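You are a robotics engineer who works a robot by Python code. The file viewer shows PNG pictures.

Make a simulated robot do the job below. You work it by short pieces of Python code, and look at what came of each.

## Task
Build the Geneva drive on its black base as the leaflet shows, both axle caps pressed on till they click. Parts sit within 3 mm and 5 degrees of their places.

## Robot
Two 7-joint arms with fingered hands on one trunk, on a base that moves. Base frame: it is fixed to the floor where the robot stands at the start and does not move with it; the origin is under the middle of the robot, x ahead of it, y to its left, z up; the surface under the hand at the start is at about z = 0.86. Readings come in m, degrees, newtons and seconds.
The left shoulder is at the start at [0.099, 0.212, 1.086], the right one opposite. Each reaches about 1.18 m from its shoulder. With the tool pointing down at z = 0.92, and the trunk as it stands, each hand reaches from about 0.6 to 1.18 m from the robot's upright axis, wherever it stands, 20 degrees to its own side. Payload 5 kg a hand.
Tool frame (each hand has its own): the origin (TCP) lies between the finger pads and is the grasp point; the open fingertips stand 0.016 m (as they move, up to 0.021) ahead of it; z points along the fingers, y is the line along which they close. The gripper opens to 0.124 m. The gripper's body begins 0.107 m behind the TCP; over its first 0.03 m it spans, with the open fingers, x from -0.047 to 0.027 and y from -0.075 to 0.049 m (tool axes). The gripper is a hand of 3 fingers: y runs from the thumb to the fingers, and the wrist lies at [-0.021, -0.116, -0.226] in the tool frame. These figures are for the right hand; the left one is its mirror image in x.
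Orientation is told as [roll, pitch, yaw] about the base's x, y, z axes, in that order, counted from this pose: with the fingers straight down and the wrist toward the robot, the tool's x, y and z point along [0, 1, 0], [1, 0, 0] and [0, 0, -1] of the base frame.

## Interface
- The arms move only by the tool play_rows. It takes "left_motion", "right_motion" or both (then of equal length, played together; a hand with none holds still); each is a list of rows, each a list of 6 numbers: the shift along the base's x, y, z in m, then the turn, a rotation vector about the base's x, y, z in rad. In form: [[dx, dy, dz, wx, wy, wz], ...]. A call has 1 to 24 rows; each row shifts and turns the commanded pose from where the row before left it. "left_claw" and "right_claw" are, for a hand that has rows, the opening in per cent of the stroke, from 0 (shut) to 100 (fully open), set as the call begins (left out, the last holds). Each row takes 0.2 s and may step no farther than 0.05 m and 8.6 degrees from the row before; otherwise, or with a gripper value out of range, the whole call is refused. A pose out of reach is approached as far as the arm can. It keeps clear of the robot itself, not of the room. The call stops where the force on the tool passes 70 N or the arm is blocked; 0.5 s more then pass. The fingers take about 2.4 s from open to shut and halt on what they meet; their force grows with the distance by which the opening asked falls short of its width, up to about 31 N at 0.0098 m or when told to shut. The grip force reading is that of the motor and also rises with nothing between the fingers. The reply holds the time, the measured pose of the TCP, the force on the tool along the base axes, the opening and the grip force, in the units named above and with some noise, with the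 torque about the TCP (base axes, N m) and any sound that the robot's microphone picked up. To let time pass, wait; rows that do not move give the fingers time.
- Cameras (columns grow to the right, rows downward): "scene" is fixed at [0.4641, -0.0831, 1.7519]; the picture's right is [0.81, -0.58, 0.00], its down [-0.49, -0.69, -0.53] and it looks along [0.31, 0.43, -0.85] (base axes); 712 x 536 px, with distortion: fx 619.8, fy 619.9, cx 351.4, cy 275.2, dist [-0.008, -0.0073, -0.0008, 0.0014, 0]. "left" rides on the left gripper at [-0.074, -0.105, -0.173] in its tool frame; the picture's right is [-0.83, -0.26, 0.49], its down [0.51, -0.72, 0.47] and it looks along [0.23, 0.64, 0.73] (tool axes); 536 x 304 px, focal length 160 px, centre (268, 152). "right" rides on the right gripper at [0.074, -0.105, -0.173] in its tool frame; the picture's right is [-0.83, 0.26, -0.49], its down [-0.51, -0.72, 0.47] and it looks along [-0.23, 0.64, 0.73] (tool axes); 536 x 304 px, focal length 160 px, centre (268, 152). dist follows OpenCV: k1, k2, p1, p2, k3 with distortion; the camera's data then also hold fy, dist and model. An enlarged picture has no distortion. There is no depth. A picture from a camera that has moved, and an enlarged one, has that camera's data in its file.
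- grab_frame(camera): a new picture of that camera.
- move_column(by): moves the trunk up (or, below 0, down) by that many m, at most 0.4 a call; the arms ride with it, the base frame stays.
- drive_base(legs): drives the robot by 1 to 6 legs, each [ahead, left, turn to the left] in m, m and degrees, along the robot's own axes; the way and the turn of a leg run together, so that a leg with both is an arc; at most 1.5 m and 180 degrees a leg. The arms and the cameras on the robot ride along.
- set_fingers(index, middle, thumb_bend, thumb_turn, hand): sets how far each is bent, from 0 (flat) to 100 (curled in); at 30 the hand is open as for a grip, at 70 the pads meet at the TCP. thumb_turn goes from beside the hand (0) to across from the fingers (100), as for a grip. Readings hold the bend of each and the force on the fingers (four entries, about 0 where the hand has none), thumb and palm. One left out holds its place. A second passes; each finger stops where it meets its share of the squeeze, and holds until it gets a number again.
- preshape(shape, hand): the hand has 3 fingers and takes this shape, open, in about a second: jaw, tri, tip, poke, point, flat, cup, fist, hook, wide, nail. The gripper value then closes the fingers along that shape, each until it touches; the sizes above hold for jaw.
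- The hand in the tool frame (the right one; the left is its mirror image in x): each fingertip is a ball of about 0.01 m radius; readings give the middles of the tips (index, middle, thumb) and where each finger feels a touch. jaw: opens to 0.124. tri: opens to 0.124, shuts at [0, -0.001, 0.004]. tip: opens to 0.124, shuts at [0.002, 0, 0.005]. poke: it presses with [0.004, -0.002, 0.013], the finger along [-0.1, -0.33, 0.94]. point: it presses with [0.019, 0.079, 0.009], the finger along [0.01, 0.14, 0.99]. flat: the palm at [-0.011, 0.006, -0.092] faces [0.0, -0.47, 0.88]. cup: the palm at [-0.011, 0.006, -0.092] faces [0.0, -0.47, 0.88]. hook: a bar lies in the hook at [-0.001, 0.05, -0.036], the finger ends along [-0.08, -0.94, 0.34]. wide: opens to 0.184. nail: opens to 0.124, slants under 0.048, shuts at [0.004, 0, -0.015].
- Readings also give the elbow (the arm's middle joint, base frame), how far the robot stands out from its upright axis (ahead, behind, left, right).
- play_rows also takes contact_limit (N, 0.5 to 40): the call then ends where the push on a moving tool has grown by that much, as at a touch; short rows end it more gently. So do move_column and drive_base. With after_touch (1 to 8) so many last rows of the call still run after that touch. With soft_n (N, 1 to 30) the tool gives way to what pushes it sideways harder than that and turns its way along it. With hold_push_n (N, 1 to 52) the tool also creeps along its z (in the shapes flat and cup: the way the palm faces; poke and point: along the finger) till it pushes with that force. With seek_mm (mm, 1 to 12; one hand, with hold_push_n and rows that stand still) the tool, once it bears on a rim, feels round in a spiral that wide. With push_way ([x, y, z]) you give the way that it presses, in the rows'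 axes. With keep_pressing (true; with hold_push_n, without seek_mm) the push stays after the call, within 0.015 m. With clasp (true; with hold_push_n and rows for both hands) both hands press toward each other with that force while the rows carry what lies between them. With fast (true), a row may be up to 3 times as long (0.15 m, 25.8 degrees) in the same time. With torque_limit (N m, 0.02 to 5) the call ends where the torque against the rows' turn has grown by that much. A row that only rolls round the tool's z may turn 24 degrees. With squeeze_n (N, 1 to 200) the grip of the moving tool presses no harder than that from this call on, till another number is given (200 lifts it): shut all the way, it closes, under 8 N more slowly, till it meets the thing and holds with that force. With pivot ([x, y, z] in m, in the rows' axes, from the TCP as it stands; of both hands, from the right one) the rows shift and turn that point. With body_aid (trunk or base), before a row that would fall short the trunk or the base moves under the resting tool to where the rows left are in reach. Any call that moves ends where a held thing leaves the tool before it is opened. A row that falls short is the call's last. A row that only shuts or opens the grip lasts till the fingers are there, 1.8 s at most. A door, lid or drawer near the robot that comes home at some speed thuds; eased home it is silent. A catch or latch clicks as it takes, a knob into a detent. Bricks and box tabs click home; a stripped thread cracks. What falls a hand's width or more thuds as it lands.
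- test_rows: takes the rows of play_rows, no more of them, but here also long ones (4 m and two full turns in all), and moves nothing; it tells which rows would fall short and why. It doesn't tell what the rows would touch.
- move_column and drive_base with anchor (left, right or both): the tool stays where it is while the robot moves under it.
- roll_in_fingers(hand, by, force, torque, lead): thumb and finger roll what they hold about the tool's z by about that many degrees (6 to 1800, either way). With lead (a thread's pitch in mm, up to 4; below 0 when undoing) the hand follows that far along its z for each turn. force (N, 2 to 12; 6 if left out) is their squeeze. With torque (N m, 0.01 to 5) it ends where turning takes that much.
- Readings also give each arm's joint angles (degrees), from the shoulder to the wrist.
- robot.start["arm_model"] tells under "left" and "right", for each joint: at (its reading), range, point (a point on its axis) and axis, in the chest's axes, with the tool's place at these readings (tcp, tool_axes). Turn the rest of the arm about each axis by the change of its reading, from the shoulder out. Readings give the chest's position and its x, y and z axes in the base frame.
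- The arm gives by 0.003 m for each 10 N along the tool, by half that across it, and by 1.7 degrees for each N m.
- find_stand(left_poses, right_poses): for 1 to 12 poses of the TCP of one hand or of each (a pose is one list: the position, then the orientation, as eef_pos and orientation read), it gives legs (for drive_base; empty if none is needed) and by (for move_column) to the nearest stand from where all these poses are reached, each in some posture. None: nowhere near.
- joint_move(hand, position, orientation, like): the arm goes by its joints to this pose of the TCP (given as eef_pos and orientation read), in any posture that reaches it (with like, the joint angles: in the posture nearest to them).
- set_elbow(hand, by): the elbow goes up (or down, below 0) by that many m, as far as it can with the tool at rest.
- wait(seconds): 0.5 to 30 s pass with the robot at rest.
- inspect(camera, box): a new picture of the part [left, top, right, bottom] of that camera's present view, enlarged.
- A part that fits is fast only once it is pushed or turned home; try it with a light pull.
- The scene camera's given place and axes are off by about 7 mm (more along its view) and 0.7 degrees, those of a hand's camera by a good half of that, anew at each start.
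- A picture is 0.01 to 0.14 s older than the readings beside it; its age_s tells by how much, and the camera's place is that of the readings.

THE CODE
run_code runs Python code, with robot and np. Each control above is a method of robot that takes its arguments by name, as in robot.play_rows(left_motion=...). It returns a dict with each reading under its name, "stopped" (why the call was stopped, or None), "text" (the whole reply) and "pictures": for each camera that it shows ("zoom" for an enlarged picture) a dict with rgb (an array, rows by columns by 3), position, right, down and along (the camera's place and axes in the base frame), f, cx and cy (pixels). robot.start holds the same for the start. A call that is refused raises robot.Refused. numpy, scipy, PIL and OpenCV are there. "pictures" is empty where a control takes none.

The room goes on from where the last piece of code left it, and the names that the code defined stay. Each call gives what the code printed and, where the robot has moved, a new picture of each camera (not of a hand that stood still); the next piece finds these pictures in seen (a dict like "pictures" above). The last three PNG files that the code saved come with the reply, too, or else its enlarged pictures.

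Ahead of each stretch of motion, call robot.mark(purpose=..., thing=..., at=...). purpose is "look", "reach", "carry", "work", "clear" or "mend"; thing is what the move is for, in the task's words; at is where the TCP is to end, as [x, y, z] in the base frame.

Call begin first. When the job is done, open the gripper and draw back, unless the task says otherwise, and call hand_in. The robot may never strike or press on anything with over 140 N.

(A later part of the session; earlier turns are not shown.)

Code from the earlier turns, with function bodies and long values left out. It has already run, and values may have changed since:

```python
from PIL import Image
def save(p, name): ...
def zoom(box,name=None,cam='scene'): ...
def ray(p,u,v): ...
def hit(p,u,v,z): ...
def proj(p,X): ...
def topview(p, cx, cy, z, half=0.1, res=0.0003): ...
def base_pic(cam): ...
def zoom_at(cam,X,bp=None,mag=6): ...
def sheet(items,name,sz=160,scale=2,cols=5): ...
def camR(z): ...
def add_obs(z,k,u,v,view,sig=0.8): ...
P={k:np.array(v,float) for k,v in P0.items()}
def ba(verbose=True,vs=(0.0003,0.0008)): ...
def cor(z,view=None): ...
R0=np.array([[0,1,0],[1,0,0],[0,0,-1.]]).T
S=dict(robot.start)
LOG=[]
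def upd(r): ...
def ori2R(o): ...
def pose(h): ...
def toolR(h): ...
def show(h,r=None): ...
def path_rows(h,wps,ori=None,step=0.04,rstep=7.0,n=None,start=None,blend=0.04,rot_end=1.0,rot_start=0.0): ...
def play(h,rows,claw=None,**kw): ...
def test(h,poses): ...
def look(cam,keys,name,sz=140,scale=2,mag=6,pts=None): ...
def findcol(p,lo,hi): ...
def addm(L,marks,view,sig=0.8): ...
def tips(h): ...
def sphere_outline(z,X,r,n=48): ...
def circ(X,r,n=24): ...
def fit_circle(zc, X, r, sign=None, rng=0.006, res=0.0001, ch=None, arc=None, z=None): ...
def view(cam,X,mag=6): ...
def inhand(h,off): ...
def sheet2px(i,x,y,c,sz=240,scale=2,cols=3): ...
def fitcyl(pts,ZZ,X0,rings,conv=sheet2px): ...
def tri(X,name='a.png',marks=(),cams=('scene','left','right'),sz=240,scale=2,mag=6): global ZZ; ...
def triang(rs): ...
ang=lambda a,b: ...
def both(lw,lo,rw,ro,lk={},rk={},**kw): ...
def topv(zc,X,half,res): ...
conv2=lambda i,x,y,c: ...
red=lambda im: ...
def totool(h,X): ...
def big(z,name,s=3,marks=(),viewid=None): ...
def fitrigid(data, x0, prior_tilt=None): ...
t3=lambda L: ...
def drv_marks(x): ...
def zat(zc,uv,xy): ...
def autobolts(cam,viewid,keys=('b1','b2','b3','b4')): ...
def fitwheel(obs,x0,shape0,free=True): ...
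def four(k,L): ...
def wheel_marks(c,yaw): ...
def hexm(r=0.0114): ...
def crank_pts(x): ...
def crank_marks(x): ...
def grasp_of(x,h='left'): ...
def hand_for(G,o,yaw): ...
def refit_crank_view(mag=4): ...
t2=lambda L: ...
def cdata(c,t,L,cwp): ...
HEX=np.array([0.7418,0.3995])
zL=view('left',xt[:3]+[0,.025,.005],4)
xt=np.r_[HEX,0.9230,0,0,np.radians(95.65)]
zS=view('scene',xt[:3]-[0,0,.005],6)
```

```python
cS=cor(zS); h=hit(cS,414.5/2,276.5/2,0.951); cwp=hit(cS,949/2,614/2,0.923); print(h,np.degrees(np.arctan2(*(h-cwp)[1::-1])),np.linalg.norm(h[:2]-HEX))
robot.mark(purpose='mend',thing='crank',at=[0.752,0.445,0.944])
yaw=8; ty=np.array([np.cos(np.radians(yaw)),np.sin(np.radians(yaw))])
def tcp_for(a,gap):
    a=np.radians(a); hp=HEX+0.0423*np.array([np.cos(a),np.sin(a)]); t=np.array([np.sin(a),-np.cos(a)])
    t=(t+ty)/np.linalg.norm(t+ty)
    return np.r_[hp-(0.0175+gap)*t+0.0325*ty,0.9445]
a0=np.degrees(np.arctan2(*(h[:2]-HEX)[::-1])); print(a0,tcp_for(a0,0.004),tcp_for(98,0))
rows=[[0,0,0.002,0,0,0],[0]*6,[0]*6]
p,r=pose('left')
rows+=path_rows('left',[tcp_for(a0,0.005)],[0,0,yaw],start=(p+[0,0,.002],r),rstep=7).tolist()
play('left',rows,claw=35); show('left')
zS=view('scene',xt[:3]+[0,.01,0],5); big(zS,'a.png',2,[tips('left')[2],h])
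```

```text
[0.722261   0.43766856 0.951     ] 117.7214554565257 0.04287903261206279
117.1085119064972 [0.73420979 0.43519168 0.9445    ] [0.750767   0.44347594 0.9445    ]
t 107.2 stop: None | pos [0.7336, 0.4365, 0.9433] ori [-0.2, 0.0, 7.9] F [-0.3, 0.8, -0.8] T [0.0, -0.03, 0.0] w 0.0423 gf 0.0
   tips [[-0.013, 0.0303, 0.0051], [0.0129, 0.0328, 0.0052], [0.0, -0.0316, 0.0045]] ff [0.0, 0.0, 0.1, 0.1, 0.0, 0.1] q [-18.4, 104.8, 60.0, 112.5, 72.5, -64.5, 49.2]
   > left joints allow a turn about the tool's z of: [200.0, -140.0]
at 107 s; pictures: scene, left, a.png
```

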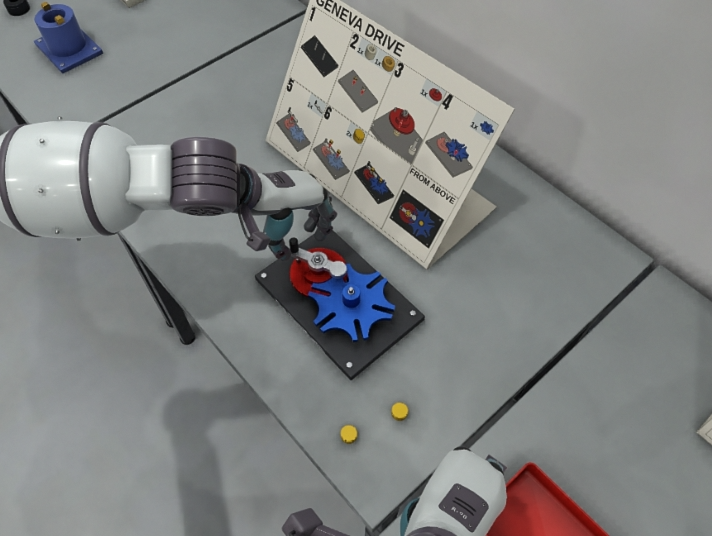

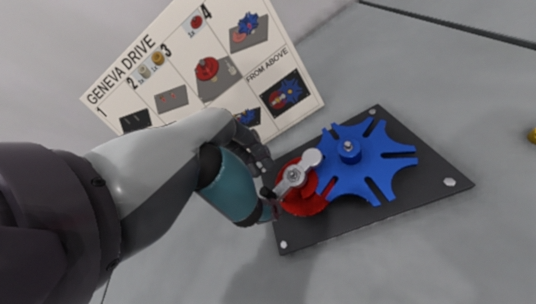

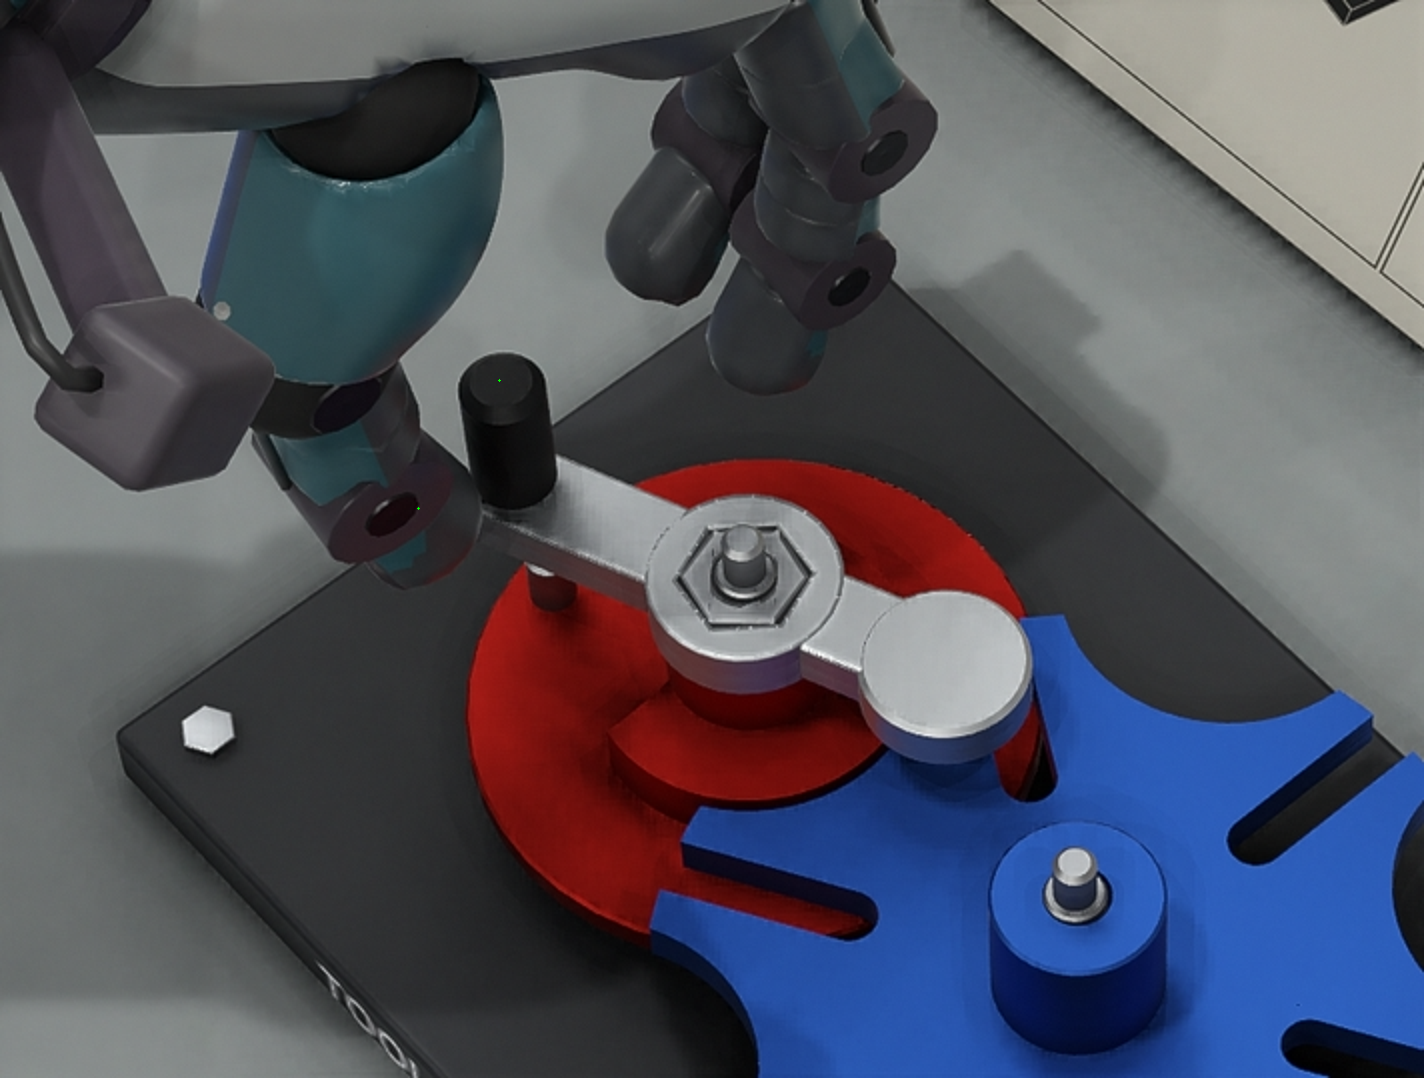

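```python
def crank_angle(name='a.png'):
    z=view('scene',xt[:3]+[0,.0,0],6); c=cor(z)
    a=np.radians(CA[0]); X=np.r_[HEX-0.0355*np.array([np.cos(a),np.sin(a)]),0.923]
    cw=fit_circle(c,X,0.0128,sign=-1,ch=lambda im:im.min(2),arc=lambda t:np.abs(t-20)<75)
    rg=fit_circle(c,np.r_[HEX,0.923],0.016,sign=-1,ch=lambda im:im.min(2),arc=lambda t:np.abs(t-40)<45,rng=0.002)
    ang=np.degrees(np.arctan2(*(rg-cw)[1::-1])); print('cw',cw.round(4),'ring',rg.round(4),'angle',ang.round(1),'about HEX',np.degrees(np.arctan2(*(HEX-cw[:2])[::-1])).round(1))
    big(z,name,2,crank_marks(xt)+[np.r_[HEX+0.0404*np.array([np.cos(xt[5]),np.sin(xt[5])]),0.899],circ(np.r_[HEX+0.0404*np.array([np.cos(xt[5]),np.sin(xt[5])]),0.8865],0.004,10)]); return z
rows=path_rows('left',[tcp_for(a0,0.0),tcp_for(108,0),tcp_for(99,0)],[0,0,yaw],step=0.003,blend=0.003)
play('left',rows.tolist()+[[0]*6]); show('left')
CA=[100]; zS=crank_angle()
```

```text
t 109.3 stop: None | pos [0.7507, 0.4416, 0.9455] ori [0.3, -0.3, 8.0] F [0.7, 0.0, -0.7] T [0.0, 0.03, 0.0] w 0.0425 gf 0.1
   tips [[-0.013, 0.0303, 0.0051], [0.0129, 0.0328, 0.0052], [-0.0002, -0.0327, 0.004]] ff [0.1, 0.0, 0.0, 0.1, 0.3, 0.0] q [-20.1, 106.2, 61.4, 110.0, 72.7, -63.9, 48.0]
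   > left_touch: [-, -, [0.001, -0.0222, 0.0034]]
   > left joints allow a turn about the tool's z of: [200.0, -140.0]
cw [0.75   0.3656 0.923 ] ring [0.743  0.4004 0.923 ] angle 101.3 about HEX 103.6
at 109 s; pictures: scene, left, a.png
```

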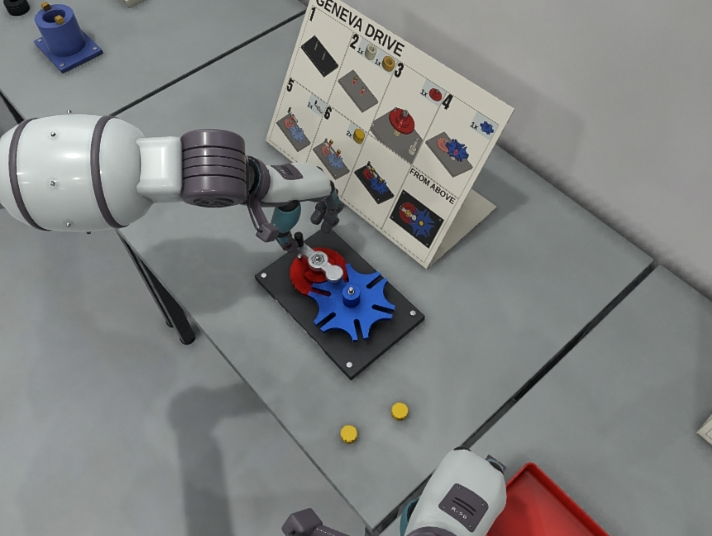

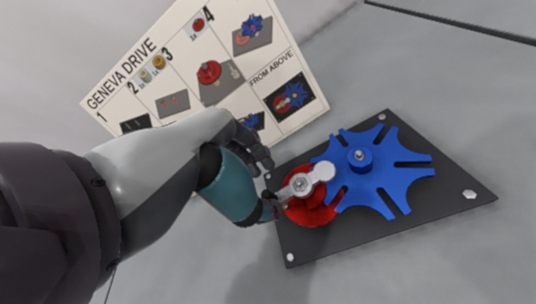

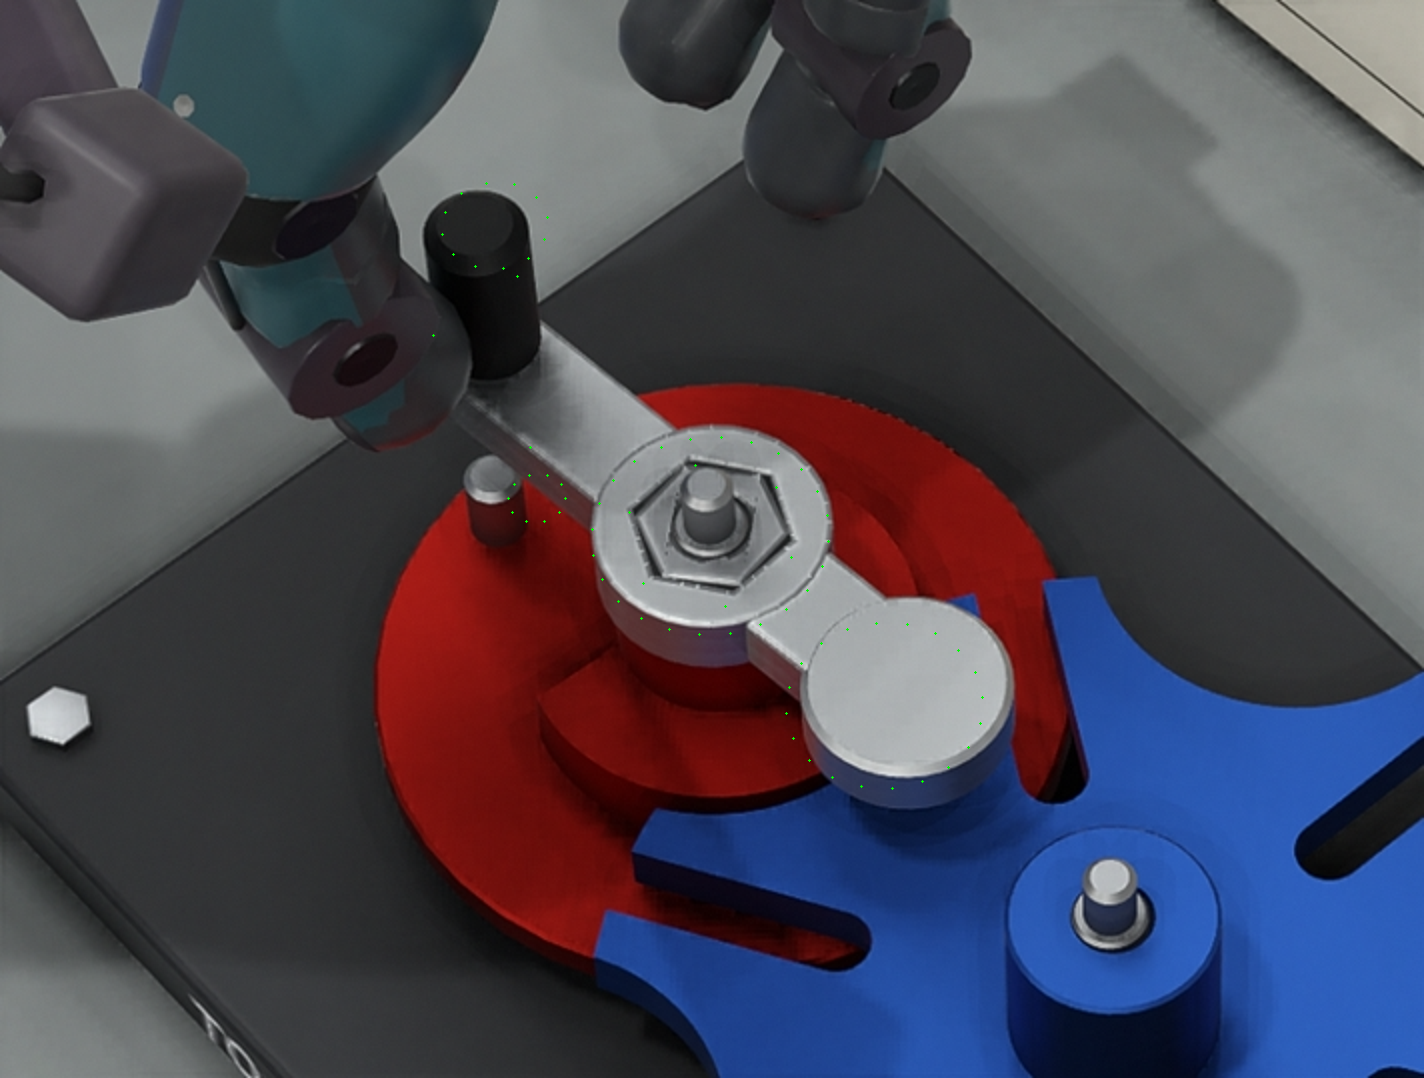

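```python
cS=cor(zS); pn=hit(cS,492.5/2,475.5/2,0.899); dc=fit_circle(cS,np.r_[HEX,0.8865],0.048,sign=-1,ch=red,arc=lambda a:np.abs(a-130)<80,rng=0.003)
print(pn,dc,np.degrees(np.arctan2(*(pn[:2]-HEX)[::-1])),np.degrees(np.arctan2(*(pn-dc)[1::-1])))
zL=view('left',xt[:3],6); big(zL,'b.png',3)
Image.fromarray(np.hstack([topv(cS,xt[:3],0.02,0.00006),topv(cor(zL),xt[:3],0.02,0.00006)])).save('a.png')
```

```text
[0.7310588  0.43906102 0.899     ] [0.74295 0.40065 0.8865 ] 105.19016649237352 107.20136627269106
at 109 s; pictures: b.png, a.png
```

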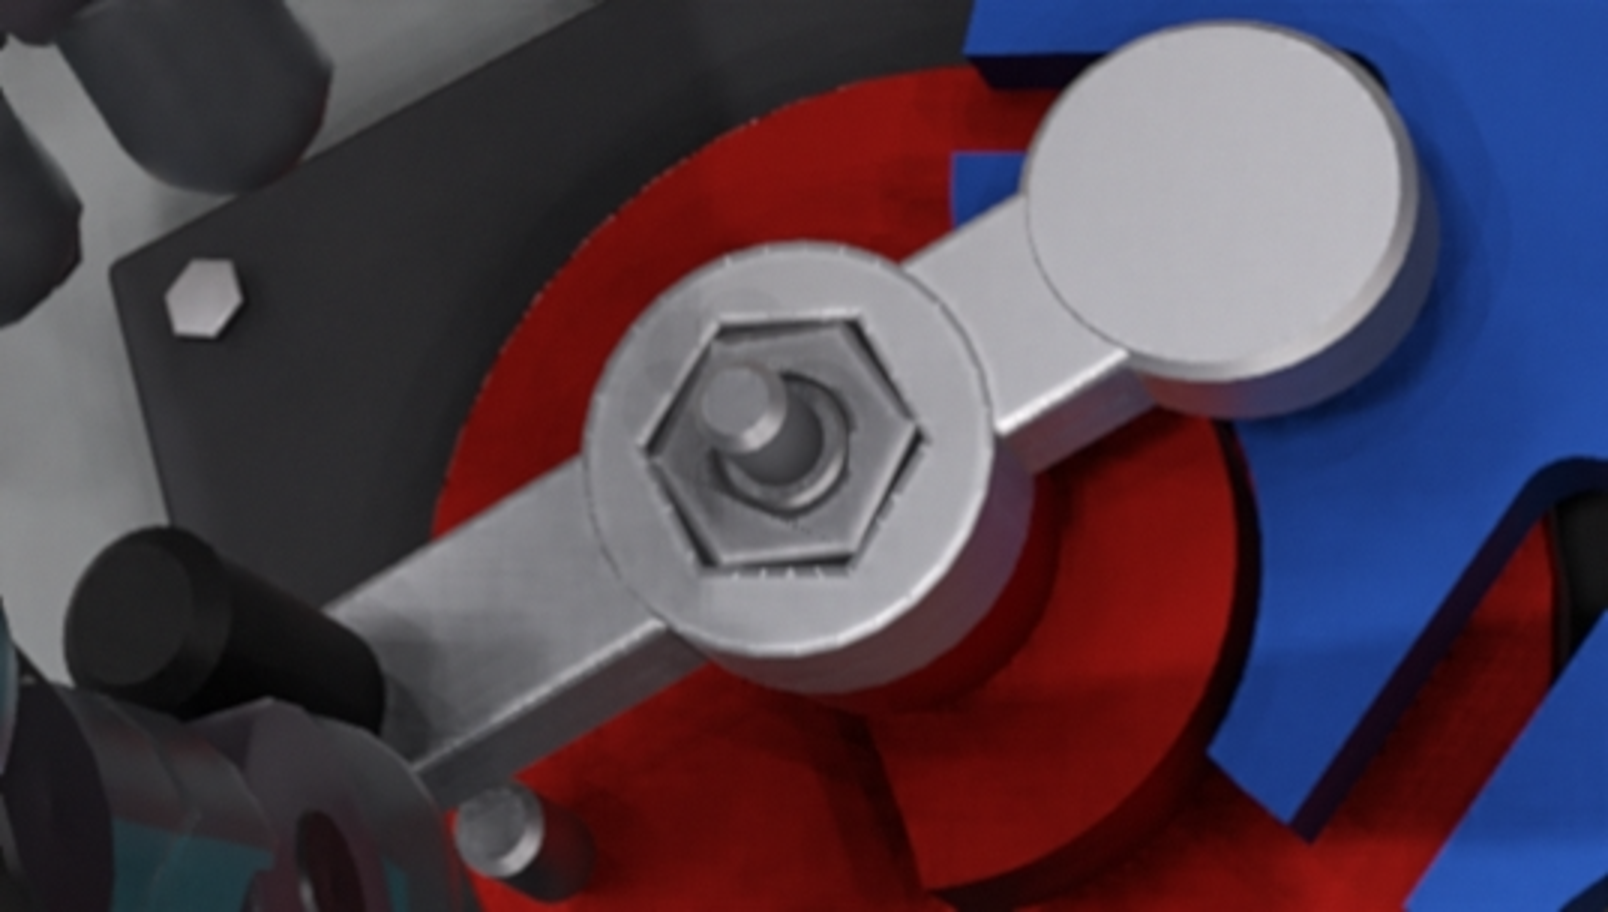

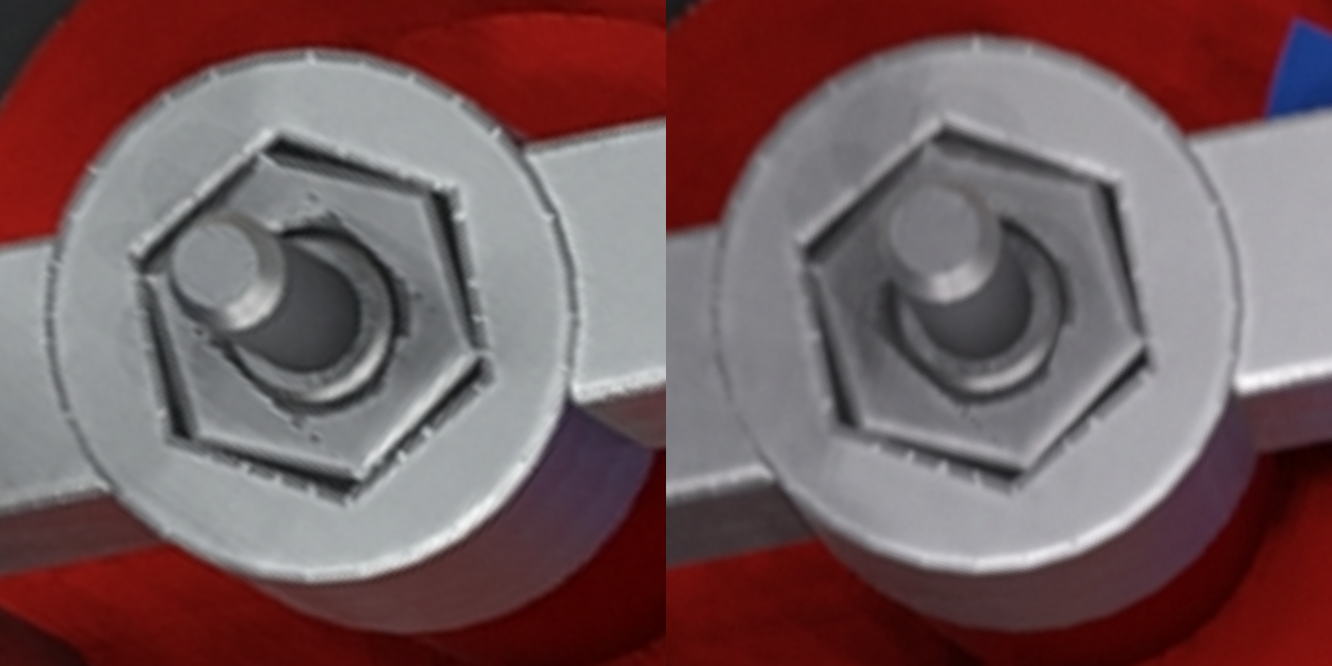

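```python
d=np.array([0.0074,0.0008]); fr=[.2,.25,.25,.2,.1]
play('left',[[d[0]*f,d[1]*f,0,0,0,0] for f in fr]+[[0]*6]); show('left')
CA=[92]; zS=crank_angle(); zL=view('left',xt[:3],6)
Image.fromarray(np.hstack([topv(cor(zS),xt[:3],0.02,0.00006),topv(cor(zL),xt[:3],0.02,0.00006)])).save('b.png')
```

```text
t 110.7 stop: None | pos [0.757, 0.443, 0.9433] ori [0.3, -0.3, 8.0] F [-0.1, 0.4, -0.2] T [0.01, 0.0, -0.04] w 0.0426 gf 0.0
   tips [[-0.013, 0.0303, 0.0051], [0.0129, 0.0328, 0.0052], [-0.0002, -0.0327, 0.004]] ff [0.0, 0.1, 0.0, 0.0, 0.3, 0.0] q [-20.4, 107.0, 61.1, 108.9, 72.9, -63.2, 47.9]
   > left_touch: [-, -, [0.0007, -0.0223, 0.0043]]
   > left joints allow a turn about the tool's z of: [200.0, -150.0]
cw [0.7439 0.3647 0.923 ] ring [0.743 0.4   0.923] angle 91.4 about HEX 93.4
at 111 s; pictures: scene, left, a.png, b.png
```

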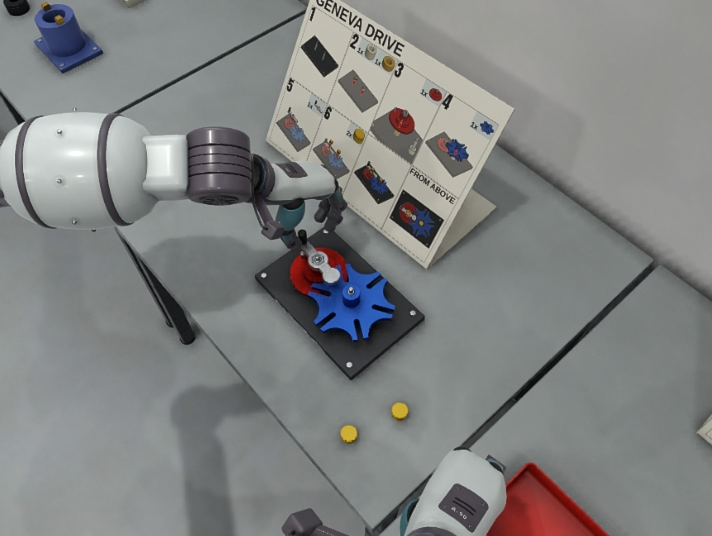

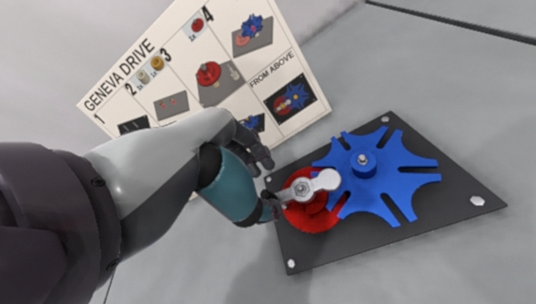

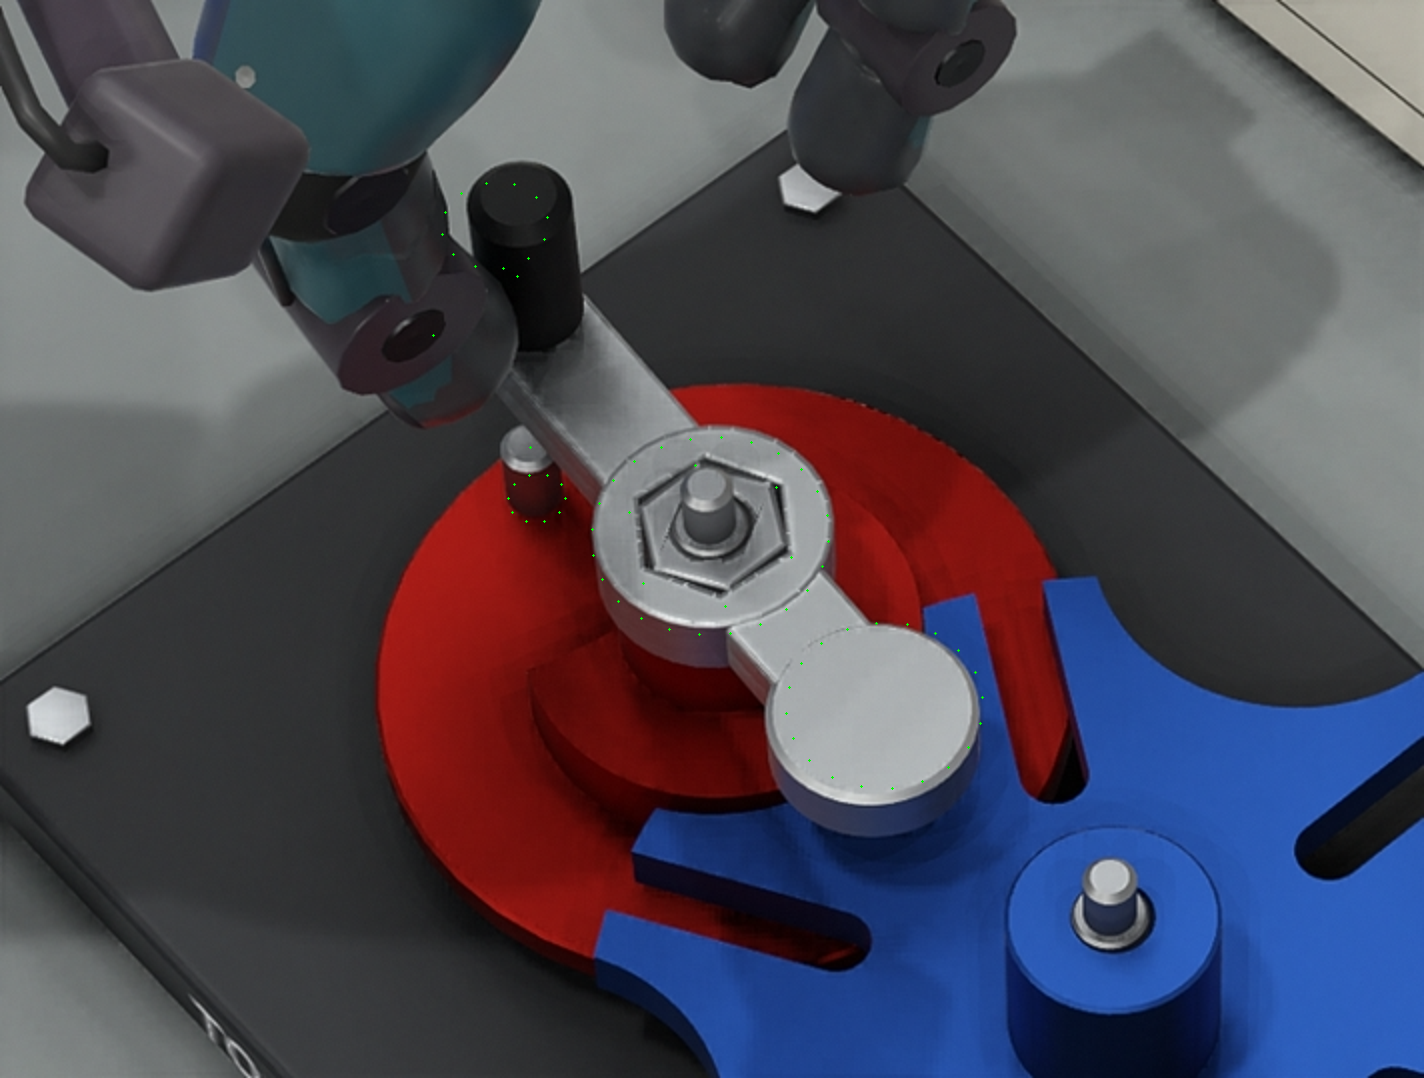

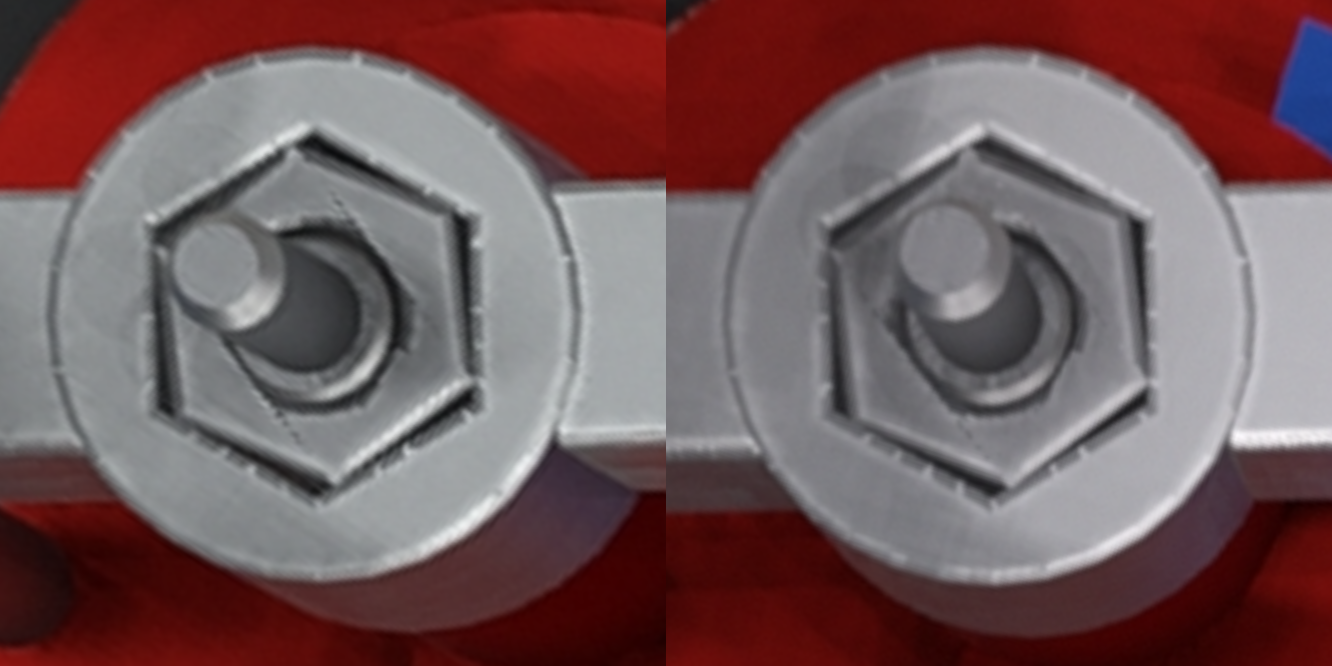

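```python
Rt=toolR('left'); p,_=pose('left')
d=Rt@np.array([0.0135,-0.0285,0]); d[2]=0
rows=path_rows('left',[p+d],None,step=0.008).tolist()
e=-np.array([1,0.05,0])*0.001
play('left',rows+[list(e)+[0,0,0]]*3+[[0]*6]); show('left')
CA=[93]; zS=crank_angle(); zL=view('left',xt[:3],6)
Image.fromarray(np.hstack([topv(cor(zS),xt[:3],0.02,0.00006),topv(cor(zL),xt[:3],0.02,0.00006)])).save('b.png')
```

```text
t 112.8 stop: None | pos [0.725, 0.4531, 0.9463] ori [0.3, -0.4, 8.0] F [1.0, -0.1, 0.2] T [0.04, -0.01, 0.01] w 0.0426 gf 0.1
   tips [[-0.013, 0.0303, 0.0051], [0.0129, 0.0328, 0.0052], [-0.0002, -0.0327, 0.004]] ff [0.1, 0.1, 0.0, 0.1, 0.1, 0.1] q [-18.2, 102.6, 60.6, 113.0, 72.2, -65.2, 47.1]
   > left joints allow a turn about the tool's z of: [200.0, -150.0]
cw [0.7446 0.3647 0.923 ] ring [0.743 0.4   0.923] angle 92.7 about HEX 94.6
at 113 s; pictures: scene, left, a.png, b.png
```

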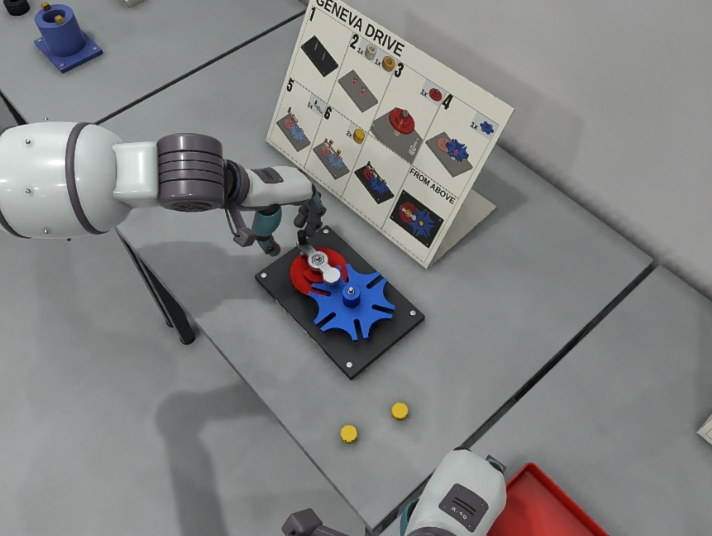

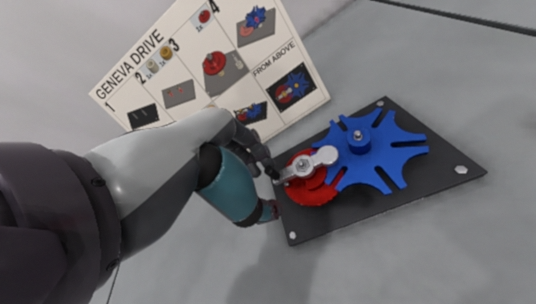

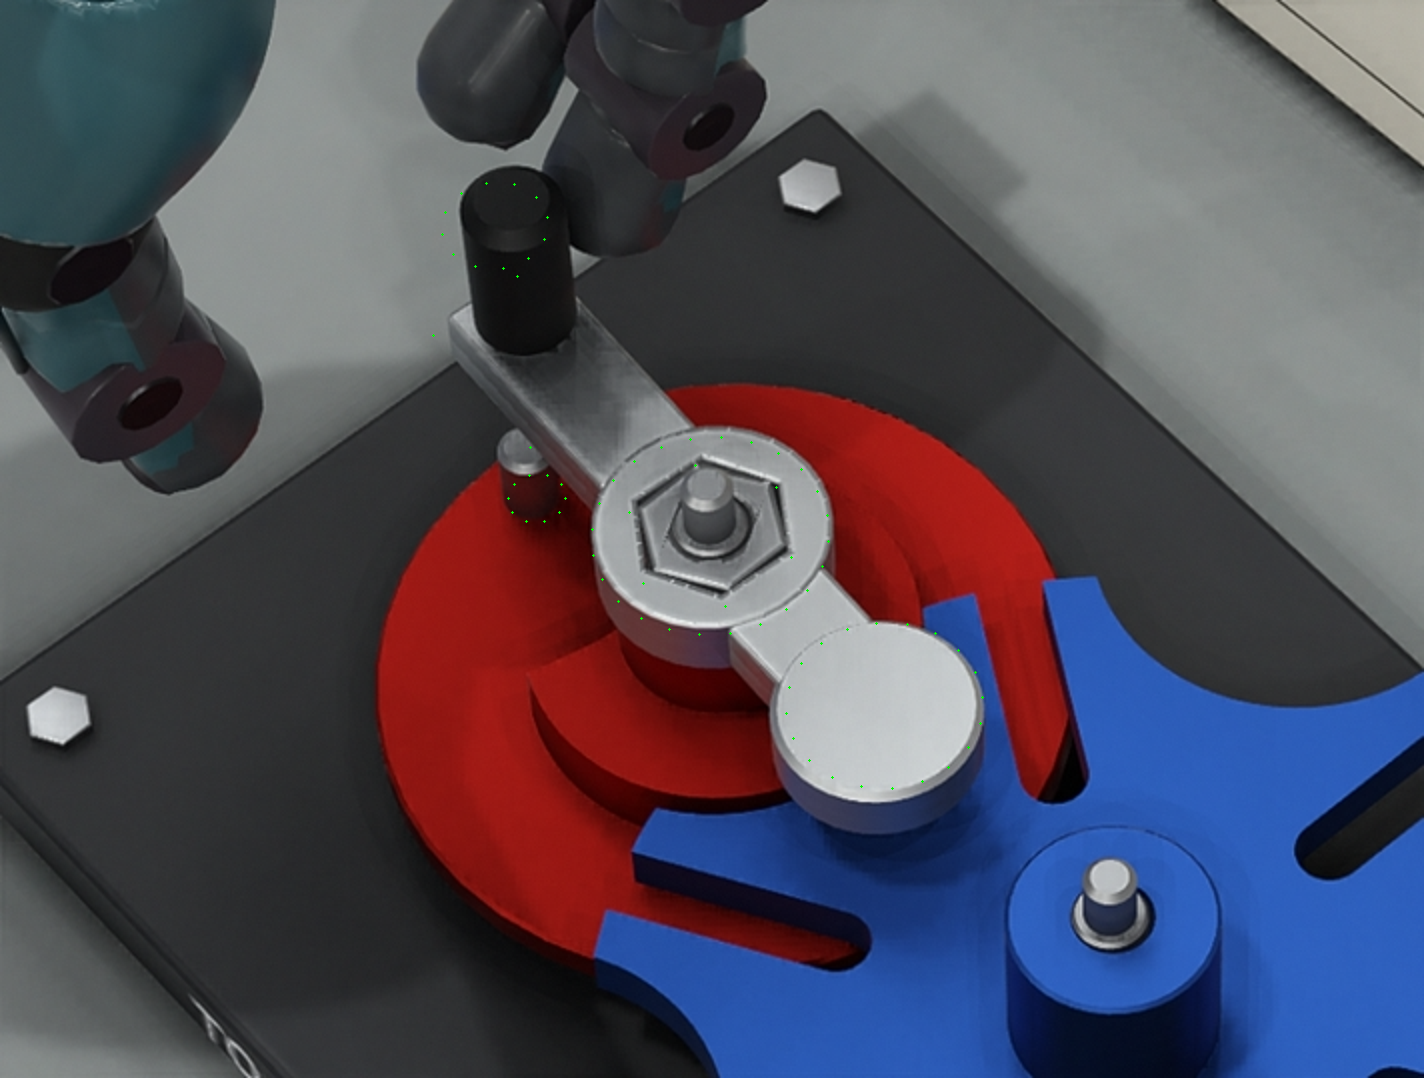

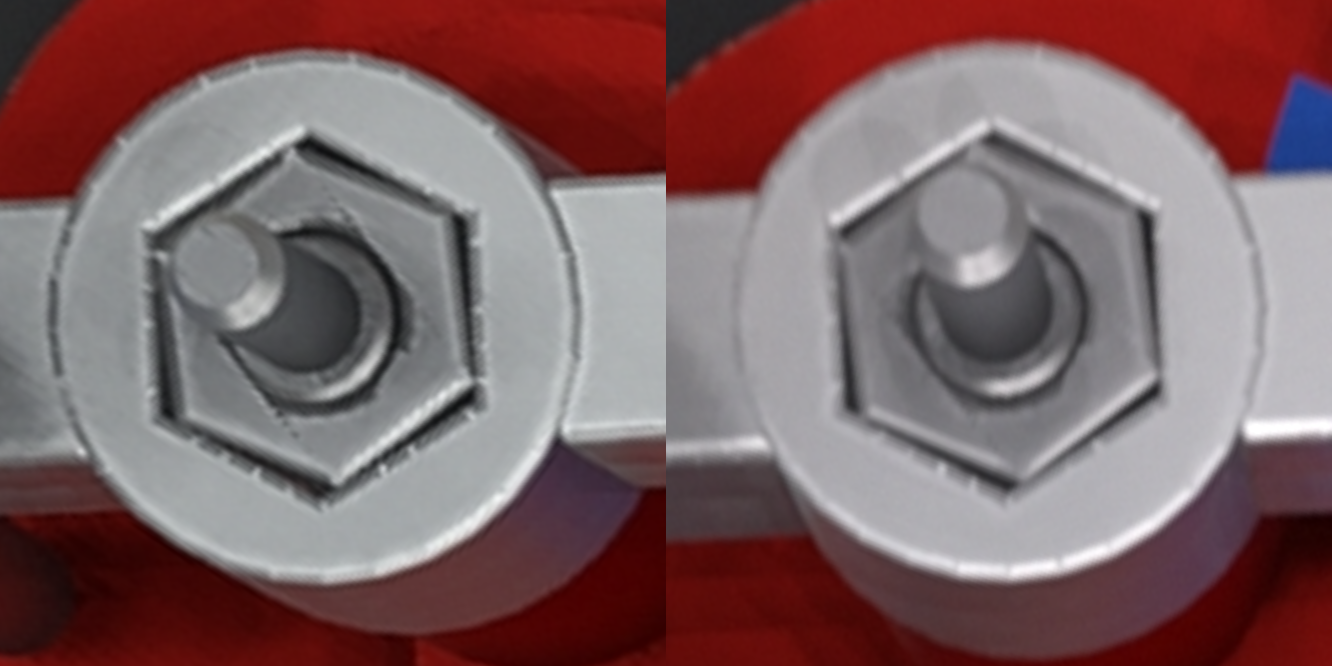

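```python
def drv_angle(z):
    c=cor(z); a=np.radians(97); X=np.r_[HEX+0.0404*np.array([np.cos(a),np.sin(a)]),0.8975]
    pn=fit_circle(c,X,0.004,sign=-1,ch=lambda im:im[...,1],arc=lambda t:(np.abs(t)>110),rng=0.003)
    dc=fit_circle(c,np.r_[HEX,0.8865],0.048,sign=-1,ch=red,arc=lambda a:np.abs(a-130)<80,rng=0.003)
    print('pin',pn.round(4),'disc',dc.round(4),'driver',np.degrees(np.arctan2(*(pn-dc)[1::-1])).round(1))
drv_angle(zS)
play('left',[[-0.0008,0,0,0,0,0]]*2+[[0]*6]); show('left')
CA=[94]; zS=crank_angle(); drv_angle(zS); zL=view('left',xt[:3],6)
Image.fromarray(np.hstack([topv(cor(zS),xt[:3],0.02,0.00006),topv(cor(zL),xt[:3],0.02,0.00006)])).save('b.png')
```

```text
pin [0.7375 0.4406 0.8975] disc [0.743  0.4005 0.8865] driver 97.7
t 113.5 stop: None | pos [0.7239, 0.452, 0.9451] ori [0.3, -0.4, 8.0] F [1.2, 0.0, -0.4] T [-0.02, 0.02, 0.01] w 0.0426 gf 0.1
   tips [[-0.013, 0.0303, 0.0051], [0.0129, 0.0328, 0.0052], [-0.0002, -0.0327, 0.004]] ff [0.0, 0.0, 0.0, 0.0, 0.1, 0.0] q [-18.1, 102.4, 60.6, 113.2, 72.2, -65.3, 47.2]
   > left joints allow a turn about the tool's z of: [200.0, -150.0]
cw [0.7455 0.3647 0.923 ] ring [0.7428 0.4    0.923 ] angle 94.3 about HEX 96.1
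pin [0.7372 0.4406 0.8975] disc [0.743  0.4005 0.8865] driver 98.1
at 114 s; pictures: scene, a.png, b.png
```

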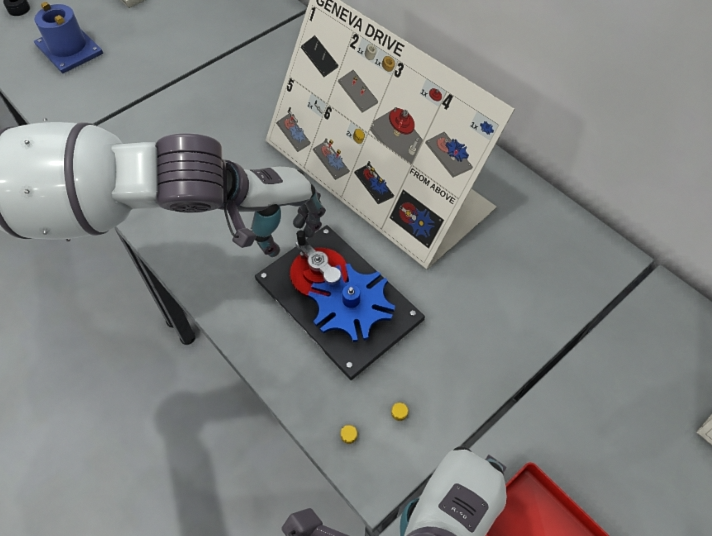

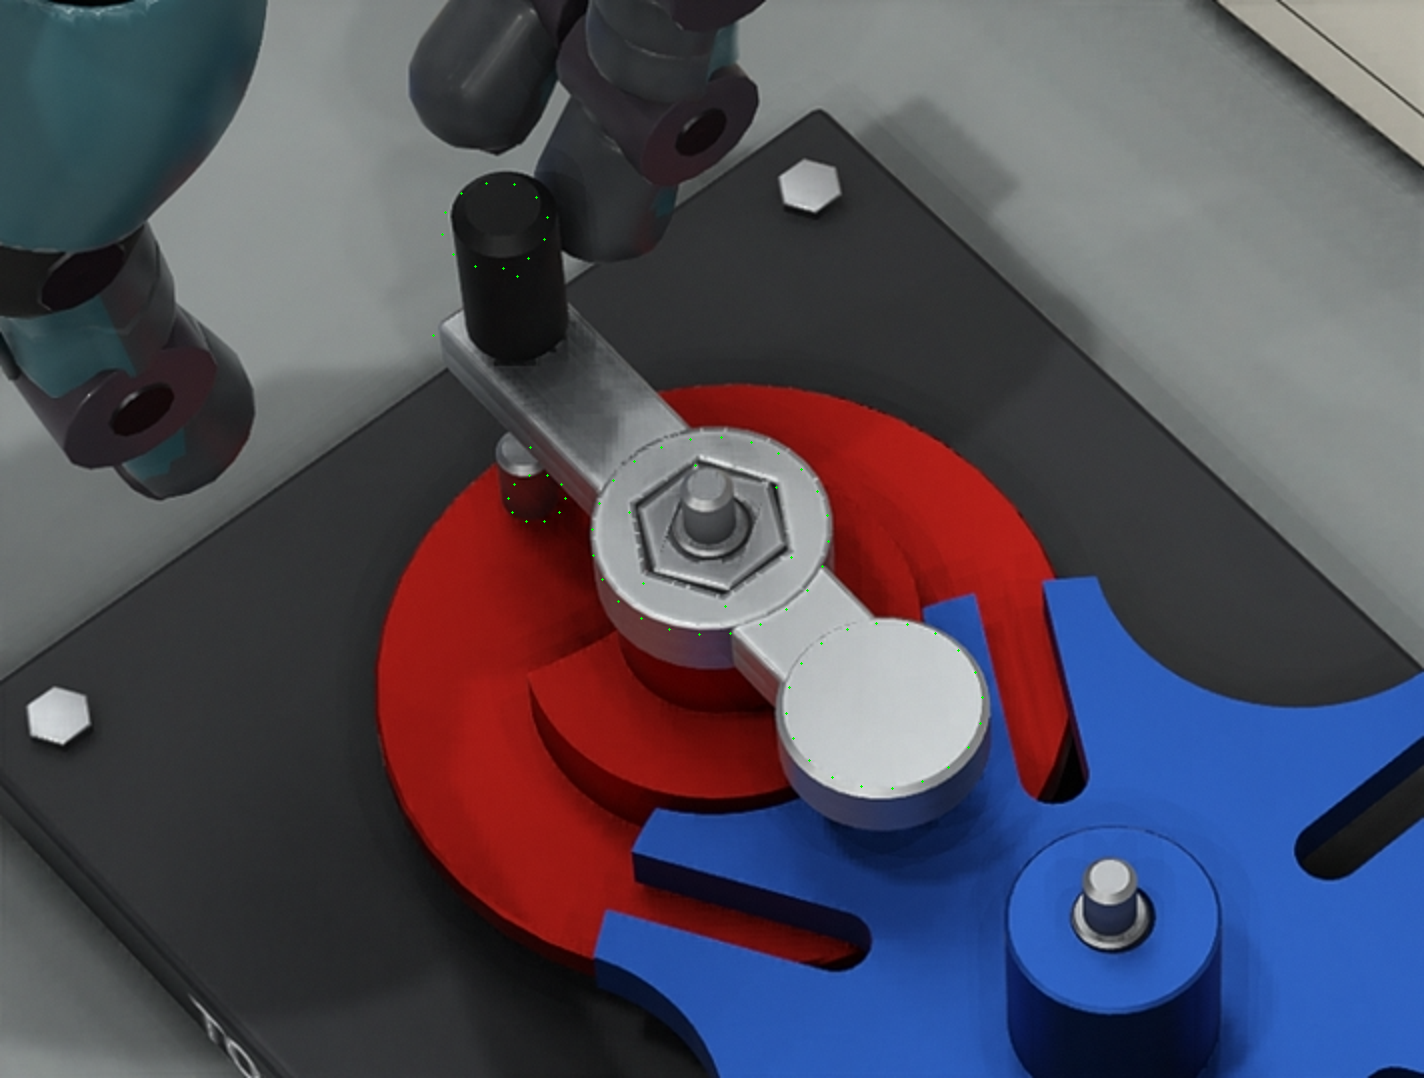

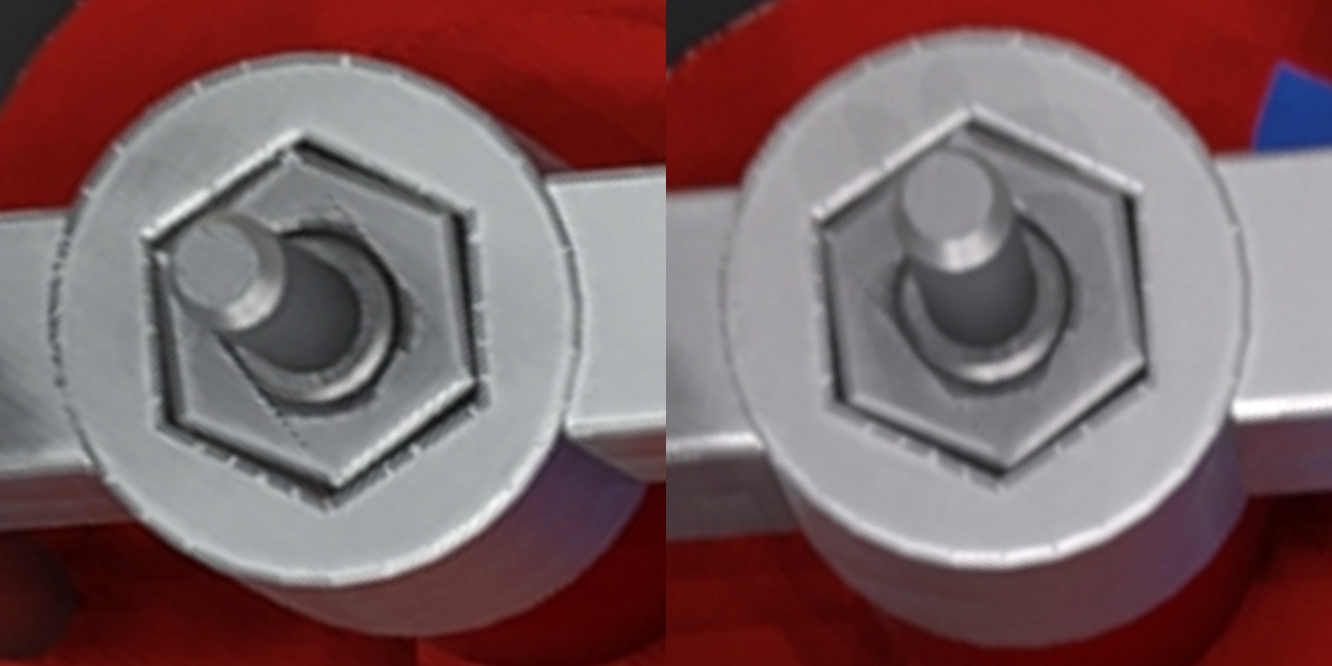

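```python
robot.mark(purpose='clear',thing='crank',at=[0.728,0.43,0.99])
p,_=pose('left')
play('left',path_rows('left',[[p[0]+0.006,p[1],p[2]+0.002],[p[0]+0.006,p[1],0.99],[0.728,0.42,0.995]],[0,0,5],step=0.02,blend=0.01,rot_start=0.6))
robot.mark(purpose='reach',thing='axle cap',at=[0.708,0.143,0.855])
upd(robot.preshape(shape='nail',hand='left'))
yawc=-15
def tcp_cap(xy,yaw,off=(-0.0035,-0.001)):
    return np.array(xy[:2])-((ori2R([0,0,yaw]).as_matrix()@R0)@np.array([off[0],off[1],0]))[:2]
t=tcp_cap(P['cap1'],yawc)
rows=path_rows('left',[[t[0],t[1],0.985],[t[0],t[1],0.882]],[0,0,yawc],step=0.04,blend=0.06,rot_end=0.8)
print(robot.test_rows(left_motion=rows.tolist())['text'])
play('left',rows.tolist()+[[0]*6],claw=29); show('left')
yel=lambda im:im[...,0]-im[...,2]
def findcap(X,cams=('scene','left','right'),views={}):
    items=[]; out={}
    for cam in cams:
        z=view(cam,X); zc=cor(z,views.get(cam)); dvec=np.array(X)-zc['position']; az=np.degrees(np.arctan2(dvec[1],dvec[0]))
        Y=fit_circle(zc,np.array(X),0.0122,sign=-1,ch=yel,arc=lambda a:np.abs((a-az+180)%360-180)<85); print(cam,Y.round(4)); out[cam]=Y
        c=proj(zc,Y)-.5; items.append((cam,z,c,[c]+list(proj(zc,circ(Y,0.0122))-.5)))
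    sheet(items,'a.png',sz=240,scale=2,cols=3); return out
Y=findcap(P['cap1']-[0,0,.0008],views={'right':'right5'})
```

```text
every row is in reach
left fingertips at the last pose, as now bent (base frame): [[0.778, 0.124, 0.88], [0.709, 0.157, 0.936], [0.642, 0.161, 0.88]]
t 118.7 stop: None | pos [0.7102, 0.1436, 0.8824] ori [0.1, 0.0, -15.0] F [1.5, -0.5, 0.8] T [0.02, -0.03, 0.01] w 0.0358 gf 0.1
   tips [[-0.0048, 0.0285, -0.0152], [0.0127, -0.0049, -0.0567], [-0.0022, -0.0287, -0.0158]] ff [0.1, 0.0, 0.0, 0.1, 0.0, 0.0] q [-28.6, 127.6, 63.3, 122.6, 65.6, -56.4, 64.6]
   > left joints allow a turn about the tool's z of: [160.0, -70.0]
scene [0.708  0.1396 0.8714]
left [0.7072 0.1399 0.8714]
right [0.7085 0.1405 0.8714]
at 119 s; pictures: scene, left, a.png
```

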